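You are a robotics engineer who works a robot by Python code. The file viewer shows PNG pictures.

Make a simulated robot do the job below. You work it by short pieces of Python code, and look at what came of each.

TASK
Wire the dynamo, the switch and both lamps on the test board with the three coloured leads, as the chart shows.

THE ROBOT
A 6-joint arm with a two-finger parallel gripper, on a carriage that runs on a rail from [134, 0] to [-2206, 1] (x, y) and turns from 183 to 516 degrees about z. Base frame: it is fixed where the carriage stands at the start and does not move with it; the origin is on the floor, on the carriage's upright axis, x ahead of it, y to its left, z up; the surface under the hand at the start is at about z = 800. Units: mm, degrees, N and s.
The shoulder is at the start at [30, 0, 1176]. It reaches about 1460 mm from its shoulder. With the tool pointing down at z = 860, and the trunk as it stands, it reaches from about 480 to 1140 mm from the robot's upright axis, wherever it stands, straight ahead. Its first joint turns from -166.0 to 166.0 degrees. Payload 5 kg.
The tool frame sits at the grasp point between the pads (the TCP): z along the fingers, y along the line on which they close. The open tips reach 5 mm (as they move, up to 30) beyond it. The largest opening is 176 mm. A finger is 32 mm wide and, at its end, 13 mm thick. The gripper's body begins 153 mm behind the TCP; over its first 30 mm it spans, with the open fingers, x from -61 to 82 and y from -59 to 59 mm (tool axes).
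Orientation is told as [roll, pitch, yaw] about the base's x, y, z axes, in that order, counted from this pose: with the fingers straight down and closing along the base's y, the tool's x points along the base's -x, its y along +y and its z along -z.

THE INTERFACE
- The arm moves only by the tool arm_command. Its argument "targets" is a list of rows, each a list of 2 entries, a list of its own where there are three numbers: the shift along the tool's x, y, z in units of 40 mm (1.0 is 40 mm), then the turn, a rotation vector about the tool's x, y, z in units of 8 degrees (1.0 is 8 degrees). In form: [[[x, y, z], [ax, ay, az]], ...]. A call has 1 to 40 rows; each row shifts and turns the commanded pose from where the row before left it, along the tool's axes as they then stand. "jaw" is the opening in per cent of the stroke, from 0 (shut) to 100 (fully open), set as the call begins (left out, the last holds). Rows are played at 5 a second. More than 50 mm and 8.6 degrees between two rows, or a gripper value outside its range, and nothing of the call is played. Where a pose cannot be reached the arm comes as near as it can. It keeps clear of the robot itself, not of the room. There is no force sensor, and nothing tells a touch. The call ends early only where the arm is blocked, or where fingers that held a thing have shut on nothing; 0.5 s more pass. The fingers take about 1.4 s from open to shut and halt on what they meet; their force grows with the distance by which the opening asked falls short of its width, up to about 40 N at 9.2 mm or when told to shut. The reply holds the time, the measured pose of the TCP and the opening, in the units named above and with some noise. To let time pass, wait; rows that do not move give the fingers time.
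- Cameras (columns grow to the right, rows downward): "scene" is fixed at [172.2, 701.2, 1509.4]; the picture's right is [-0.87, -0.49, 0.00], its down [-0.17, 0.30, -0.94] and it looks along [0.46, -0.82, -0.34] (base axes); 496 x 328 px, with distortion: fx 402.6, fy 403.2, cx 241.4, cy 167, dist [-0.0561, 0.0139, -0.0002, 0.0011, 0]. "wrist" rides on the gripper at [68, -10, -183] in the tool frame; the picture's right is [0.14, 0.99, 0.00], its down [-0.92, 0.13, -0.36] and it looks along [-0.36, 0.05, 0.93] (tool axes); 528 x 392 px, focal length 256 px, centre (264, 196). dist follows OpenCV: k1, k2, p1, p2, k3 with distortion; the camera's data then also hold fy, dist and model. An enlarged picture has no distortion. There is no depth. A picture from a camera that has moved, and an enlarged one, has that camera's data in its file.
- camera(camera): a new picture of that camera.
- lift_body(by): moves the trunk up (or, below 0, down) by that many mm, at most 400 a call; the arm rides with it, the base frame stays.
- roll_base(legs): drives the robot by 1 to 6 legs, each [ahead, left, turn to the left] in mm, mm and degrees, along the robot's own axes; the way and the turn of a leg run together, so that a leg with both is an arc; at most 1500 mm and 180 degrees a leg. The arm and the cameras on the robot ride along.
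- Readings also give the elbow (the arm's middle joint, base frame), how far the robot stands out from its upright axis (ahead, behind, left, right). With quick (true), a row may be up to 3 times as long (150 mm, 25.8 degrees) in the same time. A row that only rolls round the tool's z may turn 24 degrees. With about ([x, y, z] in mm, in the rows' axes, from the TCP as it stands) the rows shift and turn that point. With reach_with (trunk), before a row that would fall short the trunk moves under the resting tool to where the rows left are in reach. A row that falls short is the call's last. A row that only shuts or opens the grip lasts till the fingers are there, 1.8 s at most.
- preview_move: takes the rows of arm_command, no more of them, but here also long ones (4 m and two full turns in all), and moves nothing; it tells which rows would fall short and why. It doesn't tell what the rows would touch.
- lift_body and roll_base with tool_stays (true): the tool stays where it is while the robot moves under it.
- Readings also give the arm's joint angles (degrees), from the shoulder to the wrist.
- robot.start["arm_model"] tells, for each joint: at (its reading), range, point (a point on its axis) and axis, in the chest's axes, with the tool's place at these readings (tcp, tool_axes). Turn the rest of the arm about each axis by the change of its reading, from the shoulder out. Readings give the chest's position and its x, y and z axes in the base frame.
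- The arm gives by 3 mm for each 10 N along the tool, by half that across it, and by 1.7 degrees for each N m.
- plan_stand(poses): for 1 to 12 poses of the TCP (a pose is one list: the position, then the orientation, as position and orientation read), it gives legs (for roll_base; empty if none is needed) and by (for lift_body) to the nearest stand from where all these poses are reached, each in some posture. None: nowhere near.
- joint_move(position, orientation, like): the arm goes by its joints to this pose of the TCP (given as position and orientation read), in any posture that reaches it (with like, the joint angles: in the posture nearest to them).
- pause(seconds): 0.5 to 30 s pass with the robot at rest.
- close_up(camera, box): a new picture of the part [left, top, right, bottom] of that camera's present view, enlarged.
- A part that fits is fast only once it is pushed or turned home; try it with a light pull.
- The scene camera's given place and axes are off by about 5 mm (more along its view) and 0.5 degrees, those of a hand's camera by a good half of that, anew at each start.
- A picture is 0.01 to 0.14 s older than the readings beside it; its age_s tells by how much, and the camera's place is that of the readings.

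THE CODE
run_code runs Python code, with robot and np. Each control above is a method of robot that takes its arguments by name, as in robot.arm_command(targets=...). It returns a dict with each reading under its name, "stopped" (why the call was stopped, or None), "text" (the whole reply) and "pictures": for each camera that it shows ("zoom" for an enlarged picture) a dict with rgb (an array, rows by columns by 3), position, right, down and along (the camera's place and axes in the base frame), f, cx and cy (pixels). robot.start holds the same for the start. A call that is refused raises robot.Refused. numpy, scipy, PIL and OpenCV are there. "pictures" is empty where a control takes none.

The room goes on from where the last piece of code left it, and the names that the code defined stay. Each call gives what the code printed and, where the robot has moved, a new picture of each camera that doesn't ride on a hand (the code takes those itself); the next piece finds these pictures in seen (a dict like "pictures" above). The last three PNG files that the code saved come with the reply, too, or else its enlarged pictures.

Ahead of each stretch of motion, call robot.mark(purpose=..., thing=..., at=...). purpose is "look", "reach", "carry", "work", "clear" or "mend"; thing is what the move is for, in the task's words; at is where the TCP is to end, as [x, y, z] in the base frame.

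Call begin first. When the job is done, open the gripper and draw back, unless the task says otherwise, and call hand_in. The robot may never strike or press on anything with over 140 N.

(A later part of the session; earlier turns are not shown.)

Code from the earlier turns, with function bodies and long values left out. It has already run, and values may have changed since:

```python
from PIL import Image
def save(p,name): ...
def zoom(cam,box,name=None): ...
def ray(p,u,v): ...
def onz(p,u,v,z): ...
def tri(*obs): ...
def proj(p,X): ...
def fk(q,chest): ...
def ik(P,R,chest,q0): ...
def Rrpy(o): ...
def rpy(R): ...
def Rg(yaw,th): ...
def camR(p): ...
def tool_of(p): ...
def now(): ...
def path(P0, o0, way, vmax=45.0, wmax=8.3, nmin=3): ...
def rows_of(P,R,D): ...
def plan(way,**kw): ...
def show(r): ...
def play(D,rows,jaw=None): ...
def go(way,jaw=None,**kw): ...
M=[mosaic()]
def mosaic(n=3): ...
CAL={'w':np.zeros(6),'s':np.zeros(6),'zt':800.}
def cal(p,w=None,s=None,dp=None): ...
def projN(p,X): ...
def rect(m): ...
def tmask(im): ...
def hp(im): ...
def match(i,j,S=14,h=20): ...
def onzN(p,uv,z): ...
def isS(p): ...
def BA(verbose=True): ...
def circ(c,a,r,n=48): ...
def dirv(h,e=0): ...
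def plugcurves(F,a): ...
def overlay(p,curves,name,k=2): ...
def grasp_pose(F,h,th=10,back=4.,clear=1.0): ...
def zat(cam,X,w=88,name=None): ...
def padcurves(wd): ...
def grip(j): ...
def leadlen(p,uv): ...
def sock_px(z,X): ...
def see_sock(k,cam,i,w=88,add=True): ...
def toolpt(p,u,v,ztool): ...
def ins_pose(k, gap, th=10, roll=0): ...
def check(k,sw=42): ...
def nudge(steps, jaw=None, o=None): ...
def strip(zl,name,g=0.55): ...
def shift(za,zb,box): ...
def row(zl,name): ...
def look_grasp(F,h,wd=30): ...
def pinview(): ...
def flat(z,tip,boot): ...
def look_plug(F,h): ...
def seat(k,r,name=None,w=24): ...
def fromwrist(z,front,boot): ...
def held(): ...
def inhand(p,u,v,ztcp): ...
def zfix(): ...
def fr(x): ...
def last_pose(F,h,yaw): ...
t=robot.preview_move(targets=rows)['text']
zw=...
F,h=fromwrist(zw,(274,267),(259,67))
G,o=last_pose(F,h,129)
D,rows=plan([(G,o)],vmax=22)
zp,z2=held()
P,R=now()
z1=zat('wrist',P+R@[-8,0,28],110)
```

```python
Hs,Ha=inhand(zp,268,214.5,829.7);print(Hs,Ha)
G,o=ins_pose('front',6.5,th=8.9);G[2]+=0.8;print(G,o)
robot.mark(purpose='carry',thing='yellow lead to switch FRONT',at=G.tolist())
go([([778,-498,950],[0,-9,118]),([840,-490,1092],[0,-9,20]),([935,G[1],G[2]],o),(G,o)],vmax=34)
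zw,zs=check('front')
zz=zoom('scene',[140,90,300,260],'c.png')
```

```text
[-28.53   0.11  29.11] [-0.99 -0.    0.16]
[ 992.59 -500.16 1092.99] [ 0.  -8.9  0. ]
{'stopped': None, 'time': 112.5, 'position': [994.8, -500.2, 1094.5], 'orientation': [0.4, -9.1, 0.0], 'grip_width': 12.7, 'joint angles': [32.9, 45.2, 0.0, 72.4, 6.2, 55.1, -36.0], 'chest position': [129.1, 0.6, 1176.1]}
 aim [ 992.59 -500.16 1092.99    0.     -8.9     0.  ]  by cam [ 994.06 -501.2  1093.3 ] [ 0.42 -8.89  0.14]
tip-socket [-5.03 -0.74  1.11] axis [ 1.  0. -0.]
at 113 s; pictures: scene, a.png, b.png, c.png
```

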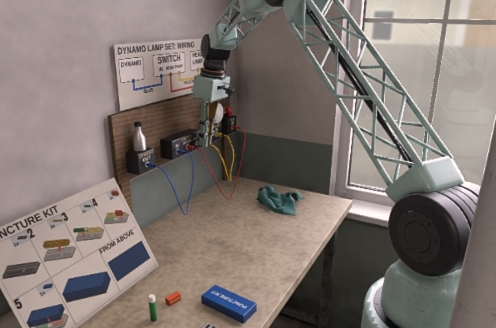

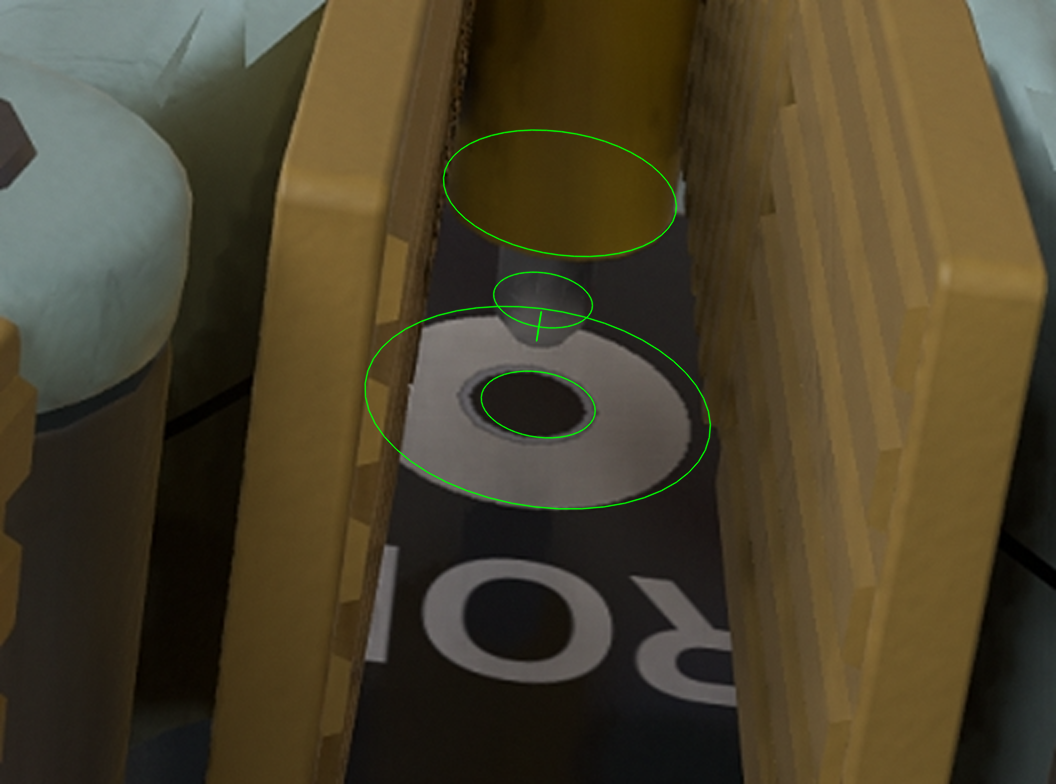

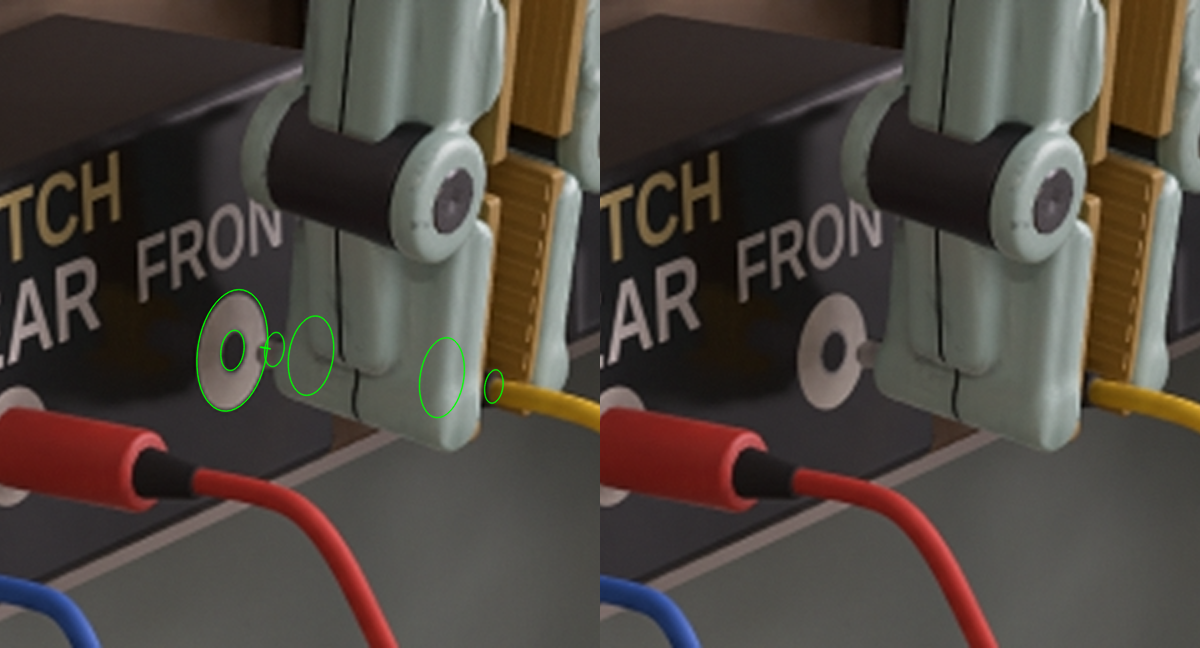

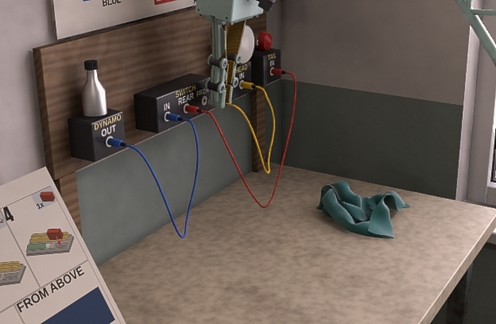

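```python
robot.mark(purpose='work',thing='yellow plug into switch FRONT',at=ins_pose('front',-10,8.9)[0].tolist())
nudge([[2.6,0.2,-0.2],[2.7,0.1,-0.1],[2.7,0,0]])
zw,zs=check('front');zA=zw;strip([zA],'a.png')
```

```text
{'stopped': None, 'time': 113.5, 'position': [1001.5, -500.8, 1093.6], 'orientation': [0.2, -8.7, -0.1], 'grip_width': 12.7, 'joint angles': [32.6, 45.9, 0.0, 70.9, 5.9, 56.1, -35.5], 'chest position': [129.1, 0.6, 1176.1]}
 aim [1002.06 -500.9  1093.      0.42   -8.89    0.14]  by cam [1000.39 -499.77 1093.44] [ 0.43 -8.73  0.08]
tip-socket [1.23 0.66 1.14] axis [ 1.  0. -0.]
at 113 s; pictures: scene, b.png, a.png
```

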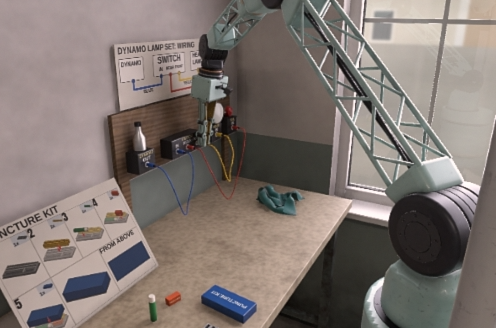

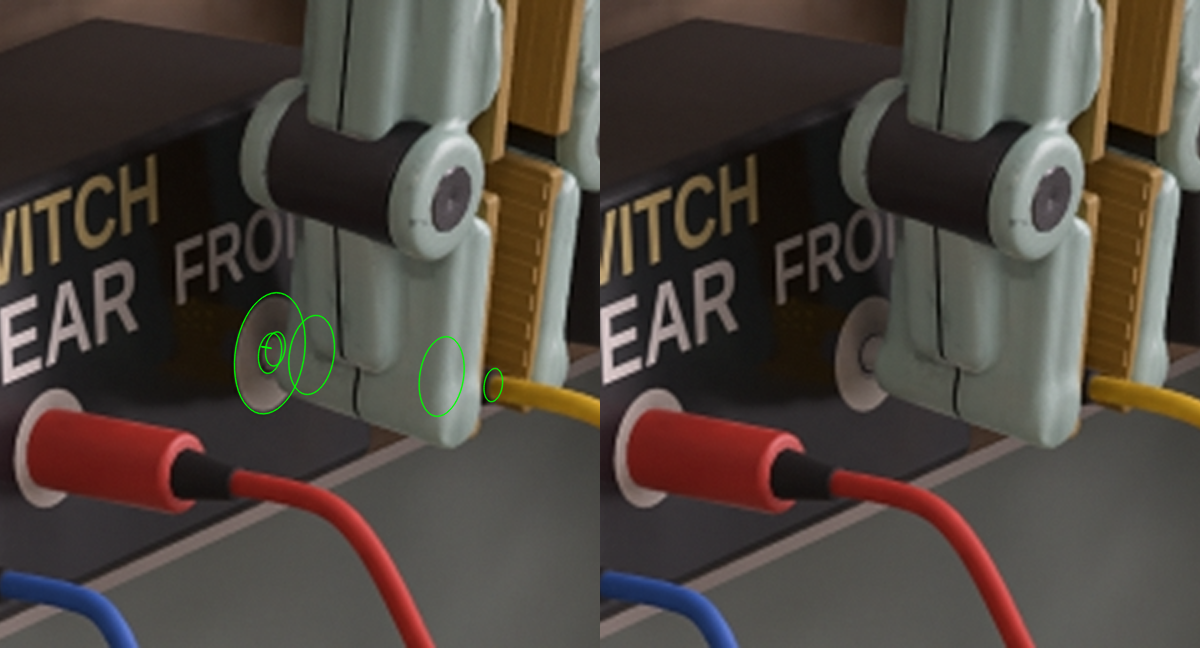

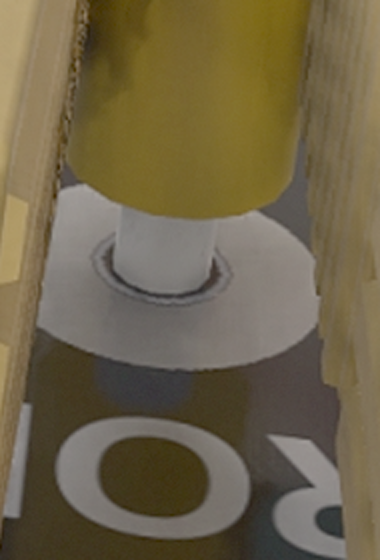

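```python
nudge([[3,0,0],[3,0,0],[3,0,0],[2.0,0,0],[0,0,0]])
zw,zs=check('front');zB=zw;strip([zA,zB],'a.png')
```

```text
{'stopped': None, 'time': 114.6, 'position': [1008.7, -500.4, 1093.7], 'orientation': [0.2, -8.6, 0.0], 'grip_width': 12.7, 'joint angles': [32.4, 46.7, 0.0, 69.4, 5.8, 56.9, -35.1], 'chest position': [128.5, 0.7, 1176.1]}
 aim [1011.39 -499.77 1093.44    0.43   -8.73    0.08]  by cam [1009.07 -500.24 1092.72] [ 0.44 -8.66  0.14]
tip-socket [9.88 0.23 0.38] axis [ 1.  0. -0.]
at 115 s; pictures: scene, b.png, a.png
```

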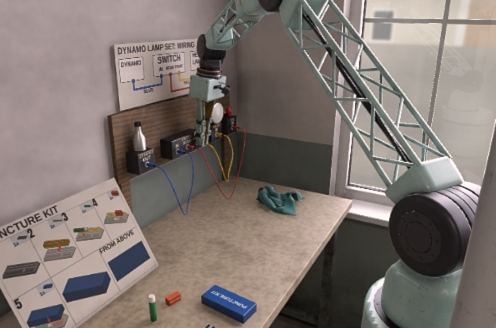

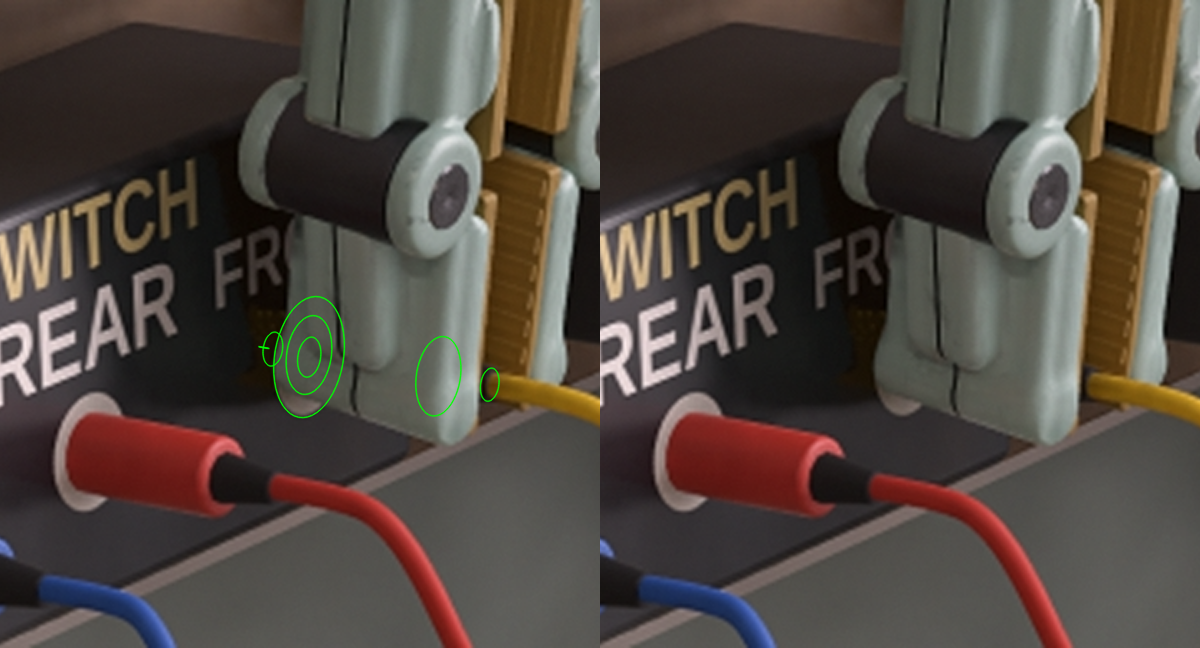

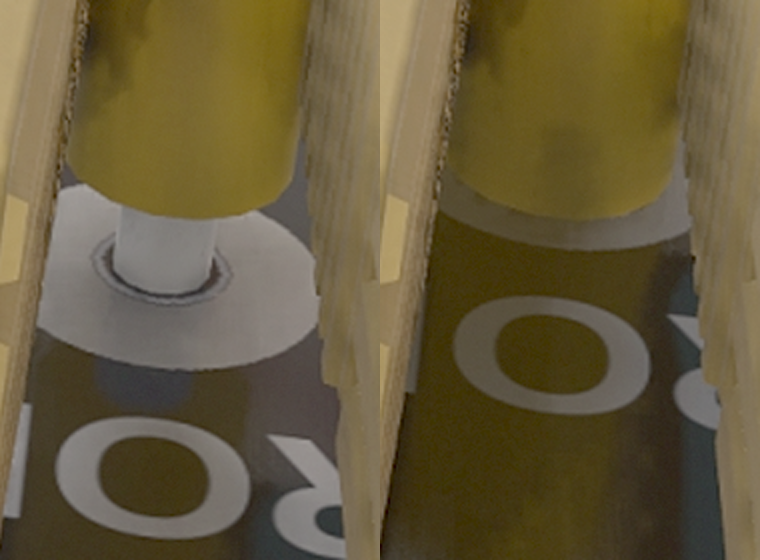

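```python
nudge([[1.2,0,0],[0,0,0]])
zw,zs=check('front');zB2=zw;strip([zB,zB2],'a.png');print(shift(zB,zB2,(235,160,335,245)))
```

```text
{'stopped': None, 'time': 115.1, 'position': [1008.9, -500.4, 1093.9], 'orientation': [0.4, -8.3, 0.0], 'grip_width': 12.7, 'joint angles': [32.3, 46.8, 0.0, 69.1, 5.6, 57.4, -35.0], 'chest position': [128.4, 0.7, 1176.1]}
 aim [1010.27 -500.24 1092.72    0.44   -8.66    0.14]  by cam [1009.36 -500.11 1092.39] [ 0.45 -8.46  0.15]
tip-socket [10.08  0.37 -0.08] axis [ 1.    0.   -0.01]
(0, -1, 1.0)
at 115 s; pictures: scene, b.png, a.png
```

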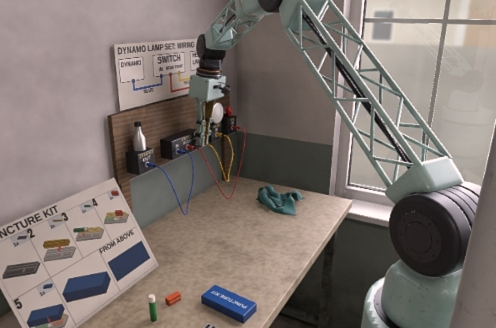

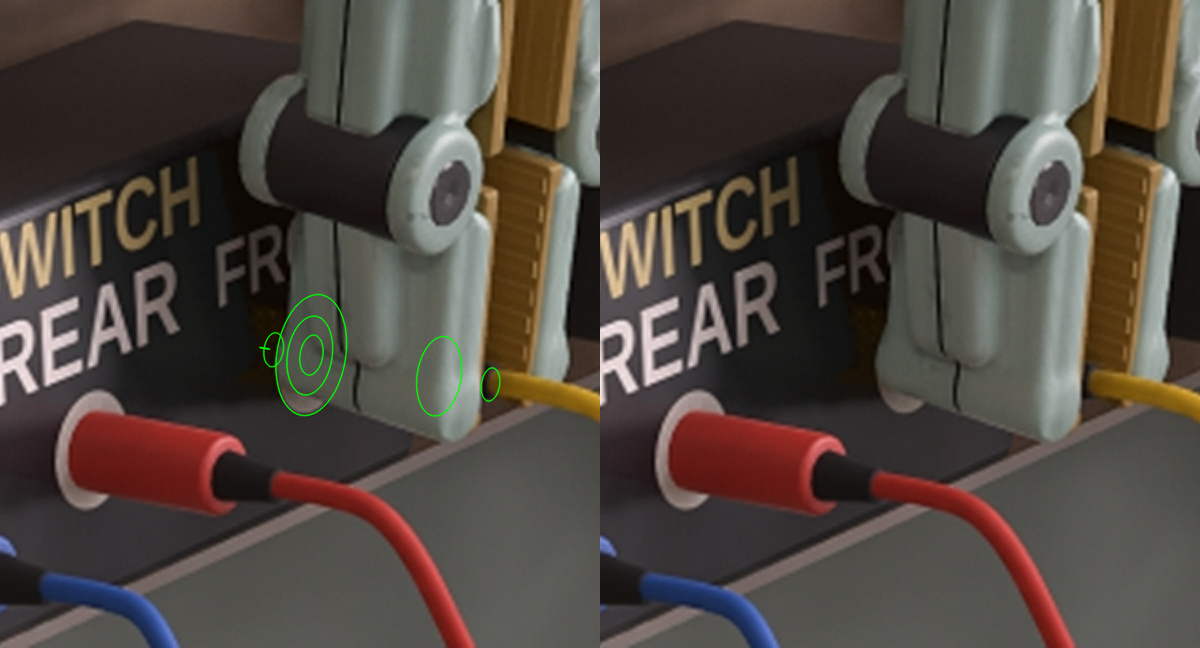

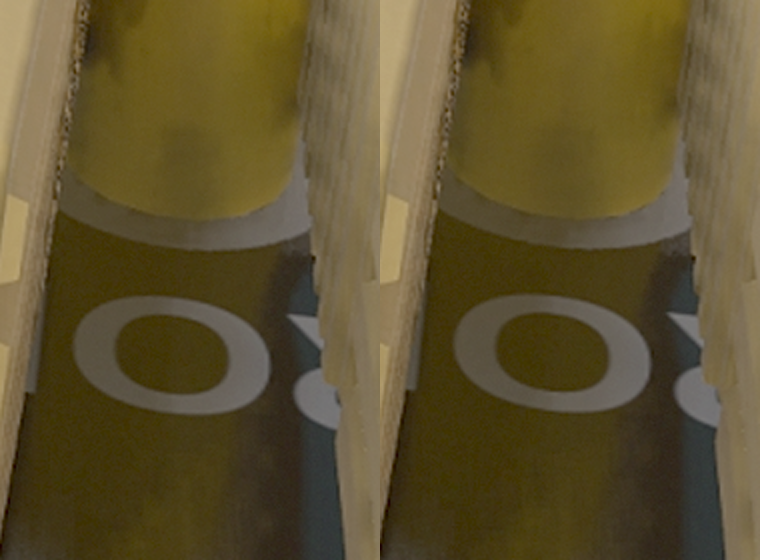

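```python
robot.mark(purpose='work',thing='light pull on yellow plug in switch FRONT',at=ins_pose('front',-9,8.9)[0].tolist())
nudge([[-3.6,0,0],[-2.7,0,0],[0,0,0]])
zw,zs=check('front');zC=zw
print('label shift px (7.5 px = 1 mm)',shift(zB2,zC,(235,160,335,245)));strip([zB2,zC],'a.png')
```

```text
{'stopped': None, 'time': 115.8, 'position': [1008.5, -500.3, 1093.4], 'orientation': [0.1, -9.1, 0.0], 'grip_width': 12.7, 'joint angles': [32.5, 46.2, 0.0, 70.4, 6.1, 55.7, -35.4], 'chest position': [128.4, 0.3, 1176.1]}
 aim [1003.06 -500.11 1092.39    0.45   -8.46    0.15]  by cam [1009.51 -501.3  1092.4 ] [ 0.3  -9.26 -0.11]
tip-socket [10.57 -1.06  0.43] axis [ 1.   -0.    0.01]
label shift px (7.5 px = 1 mm) (-1, 3, 0.99)
at 116 s; pictures: scene, b.png, a.png
```

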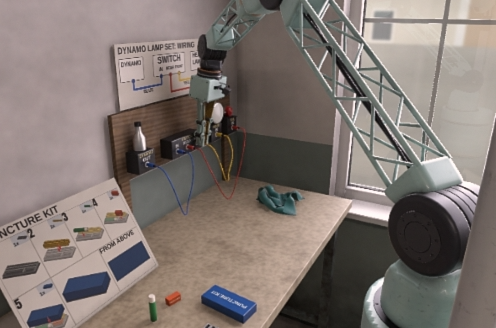

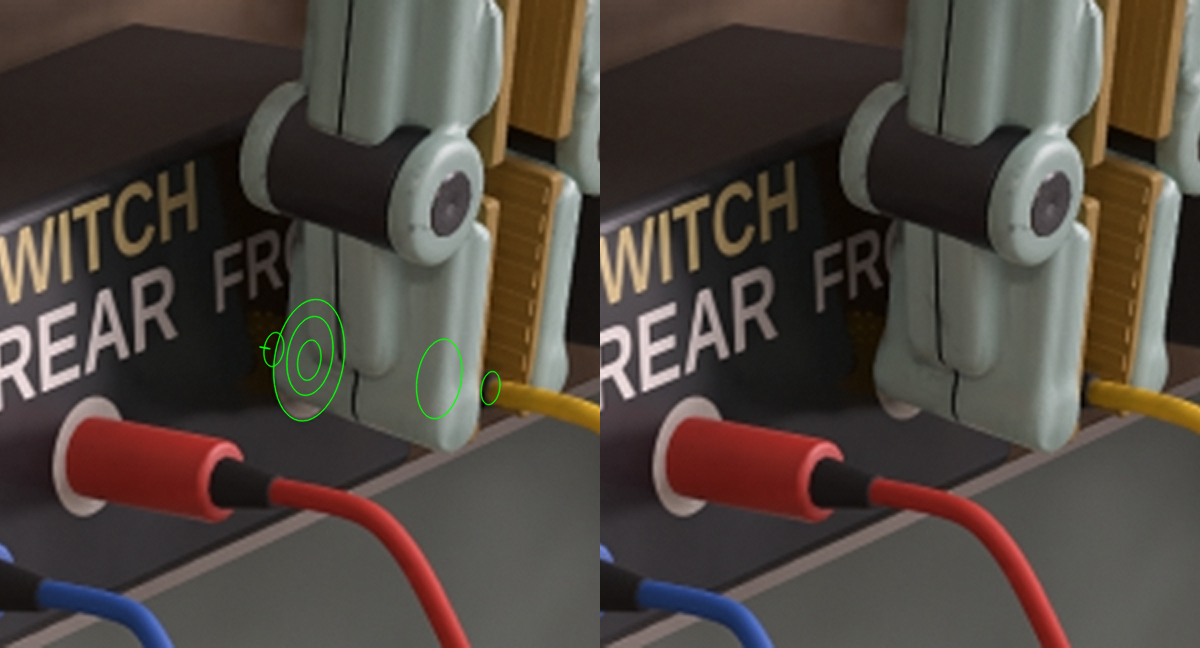

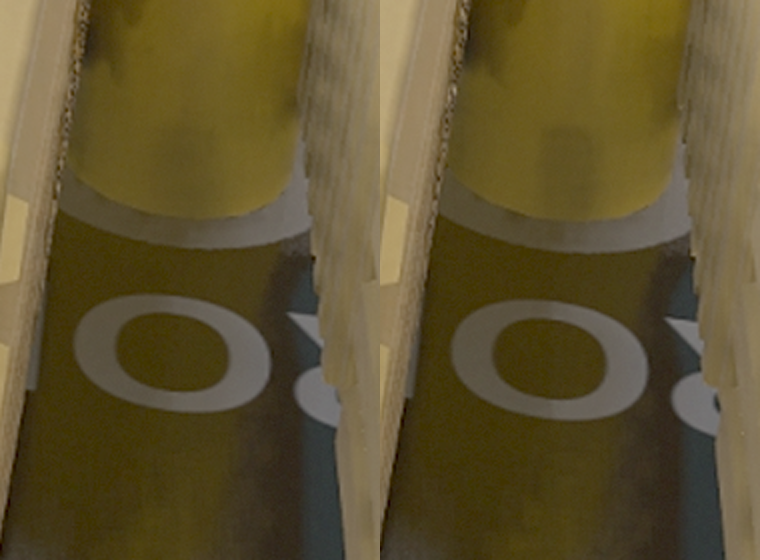

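```python
robot.mark(purpose='clear',thing='yellow plug in switch FRONT',at=[800,-500,1210])
grip(16)
P,R=now();zE=zat('wrist',P+R@Hs+[6,0,0],66);strip([zC,zE],'a.png')
S=CAL['X']['front'];zw=zat('wrist',S-[14,0,0],88);overlay(zw,plugcurves(S,np.array([1.,0,0]))+[circ(S,np.array([1.,0,0]),9.4)],'b.png');
```

```text
{'stopped': None, 'time': 116.4, 'position': [1005.9, -501.6, 1093.5], 'orientation': [0.2, -9.3, 0.0], 'grip_width': 27.5, 'joint angles': [32.6, 46.1, 0.0, 70.8, 6.2, 55.5, -35.6], 'chest position': [127.9, 0.3, 1176.1]}
[1005.9  -501.36 1093.24] [ 0.4  -9.33 -0.03]
at 116 s; pictures: scene, a.png, b.png
```

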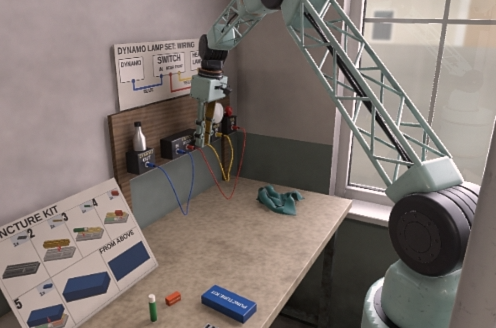

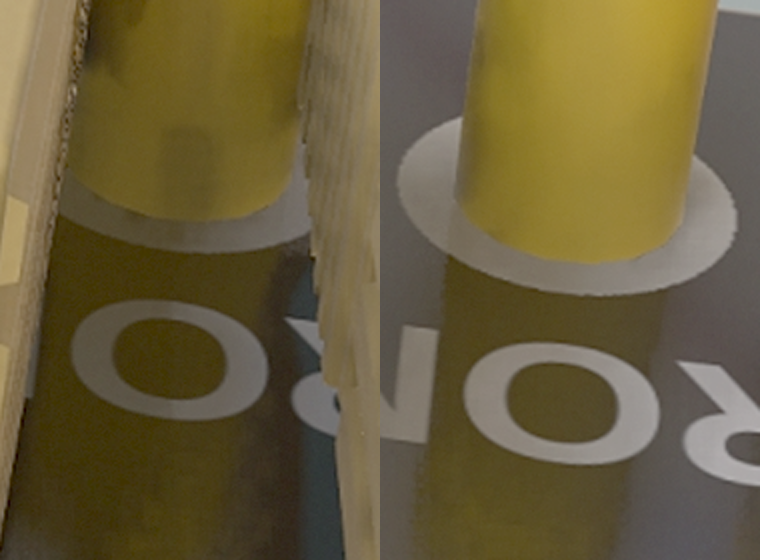

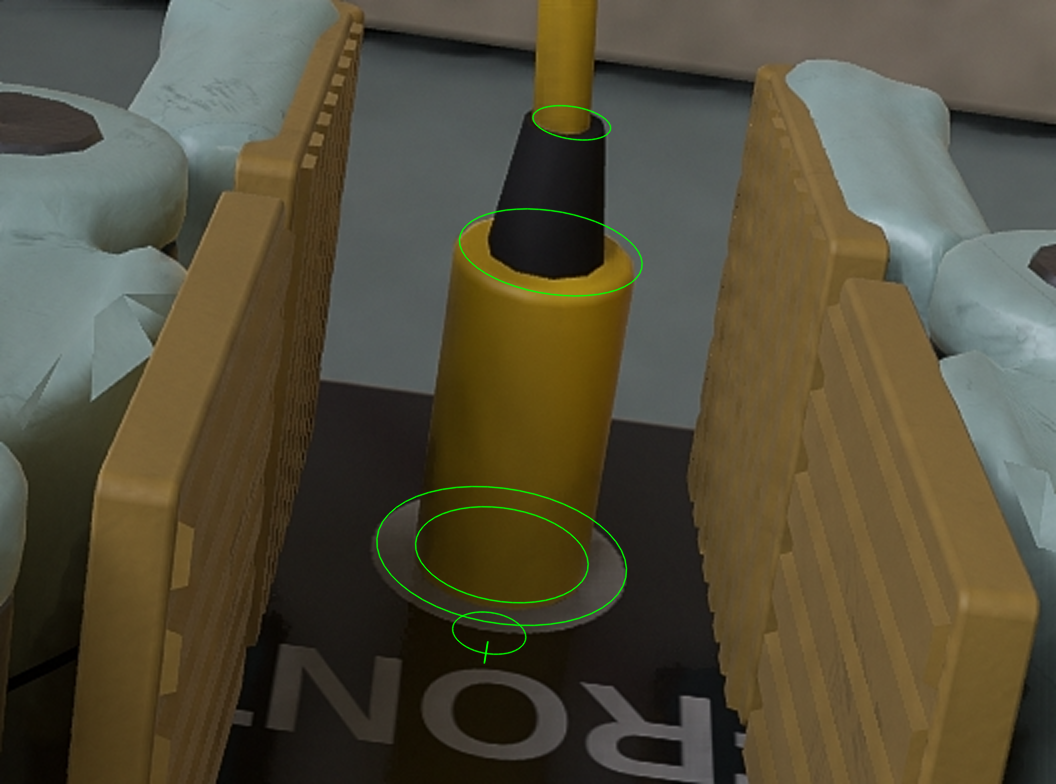

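```python
go([([992,-501,1150],[0,-9,0]),([800,-500,1210],[0,-9,0])],vmax=40,jaw=28)
ims=[seat(k,6.5)[1][170:470,250:760] for k in('dyn','in','rear','front','head','tail')]
Image.fromarray(np.vstack([np.hstack(ims[:3]),np.hstack(ims[3:])])).save('a.png')
zz=zoom('scene',[100,30,300,225],'b.png')
M.append(mosaic());save(M[-1],'c.png')
```

```text
{'stopped': None, 'time': 118.5, 'position': [801.6, -499.4, 1212.3], 'orientation': [-0.2, -8.8, 0.2], 'grip_width': 49.6, 'joint angles': [40.4, 27.7, 0.0, 91.6, 6.8, 54.2, -43.9], 'chest position': [128.1, 0.3, 1176.1]}
 aim [ 800. -500. 1210.    0.   -9.    0.]  by cam [ 801.61 -498.81 1209.41] [ 0.01 -8.76  0.04]
at 119 s; pictures: scene, a.png, b.png, c.png
```

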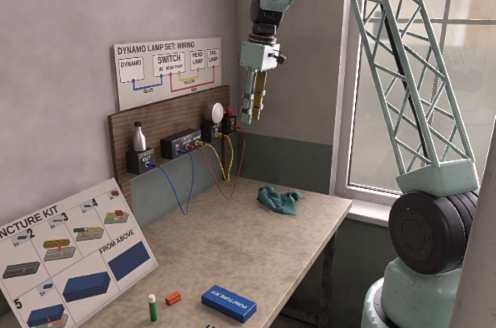

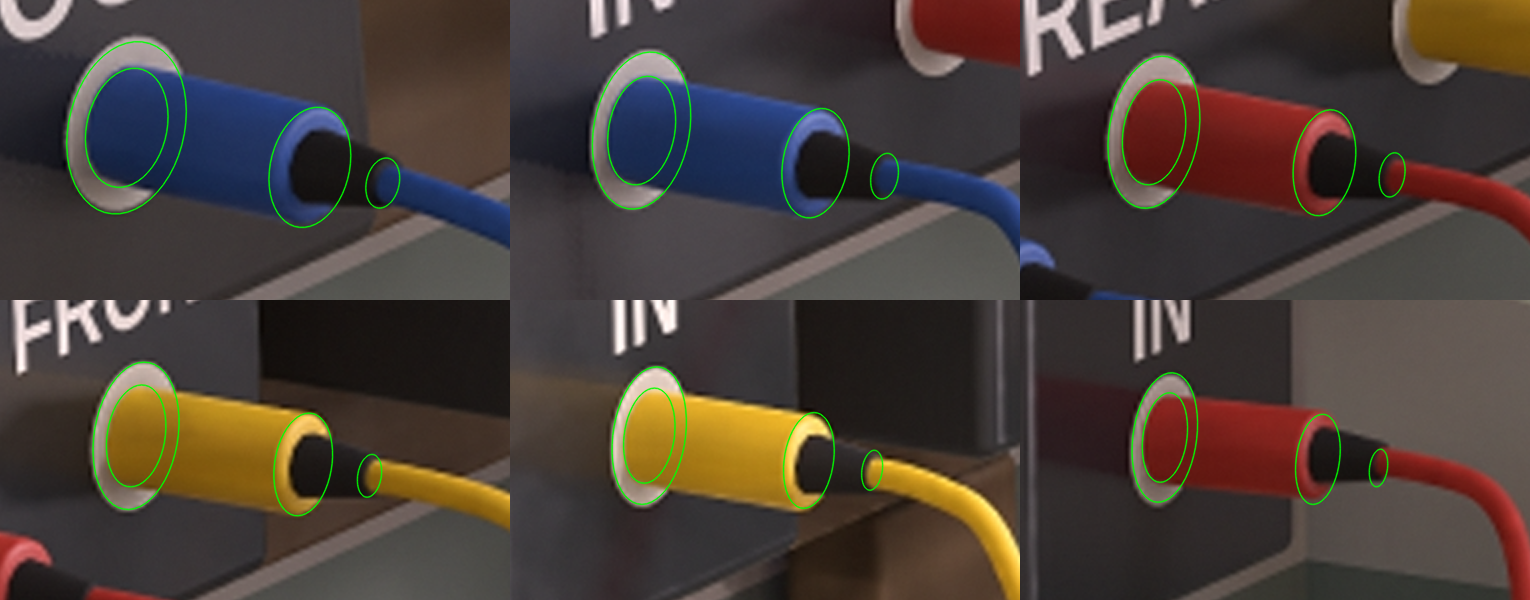

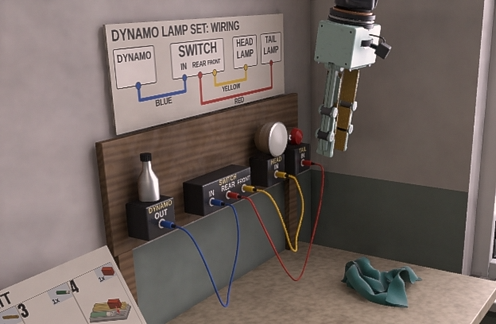

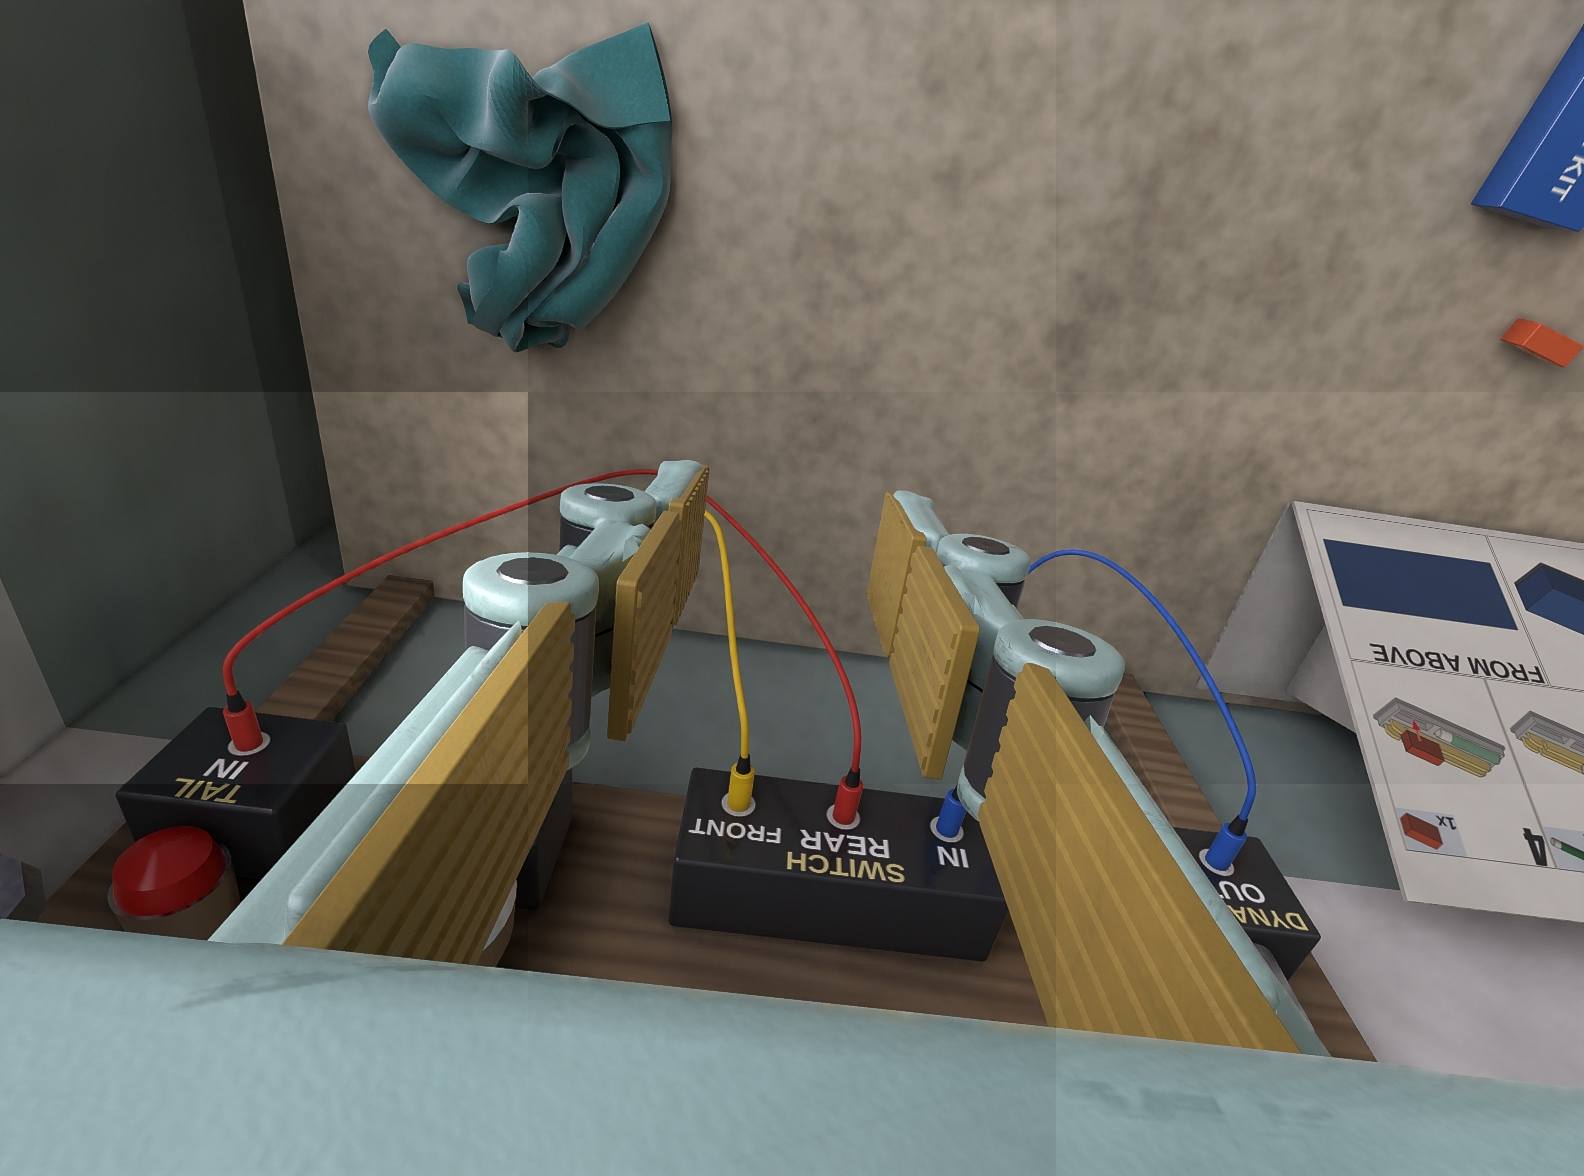

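```python
ims=[]
for k in('dyn','rear','front','tail'):
    S=CAL['X'][k];z=zat('wrist',S-[15,0,0],44);cur=plugcurves(S,np.array([1.,0,0]))
    ims.append(overlay(z,[cur[0],cur[1],cur[4],circ(S,np.array([1.,0,0]),9.4)],None)[80:700,330:730])
row(ims,'a.png')
```

```text
at 119 s; pictures: a.png
```

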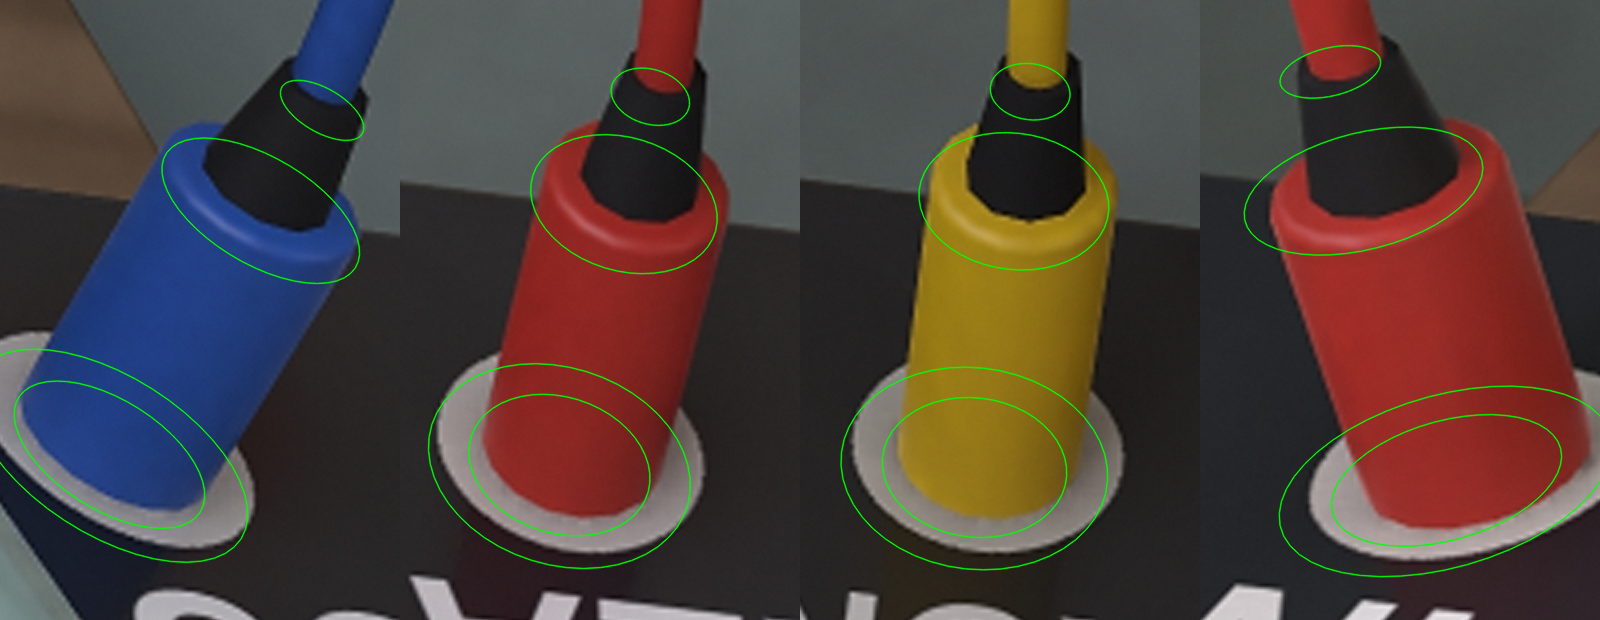

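Request:
hand_in()

```text
Handed in.
```

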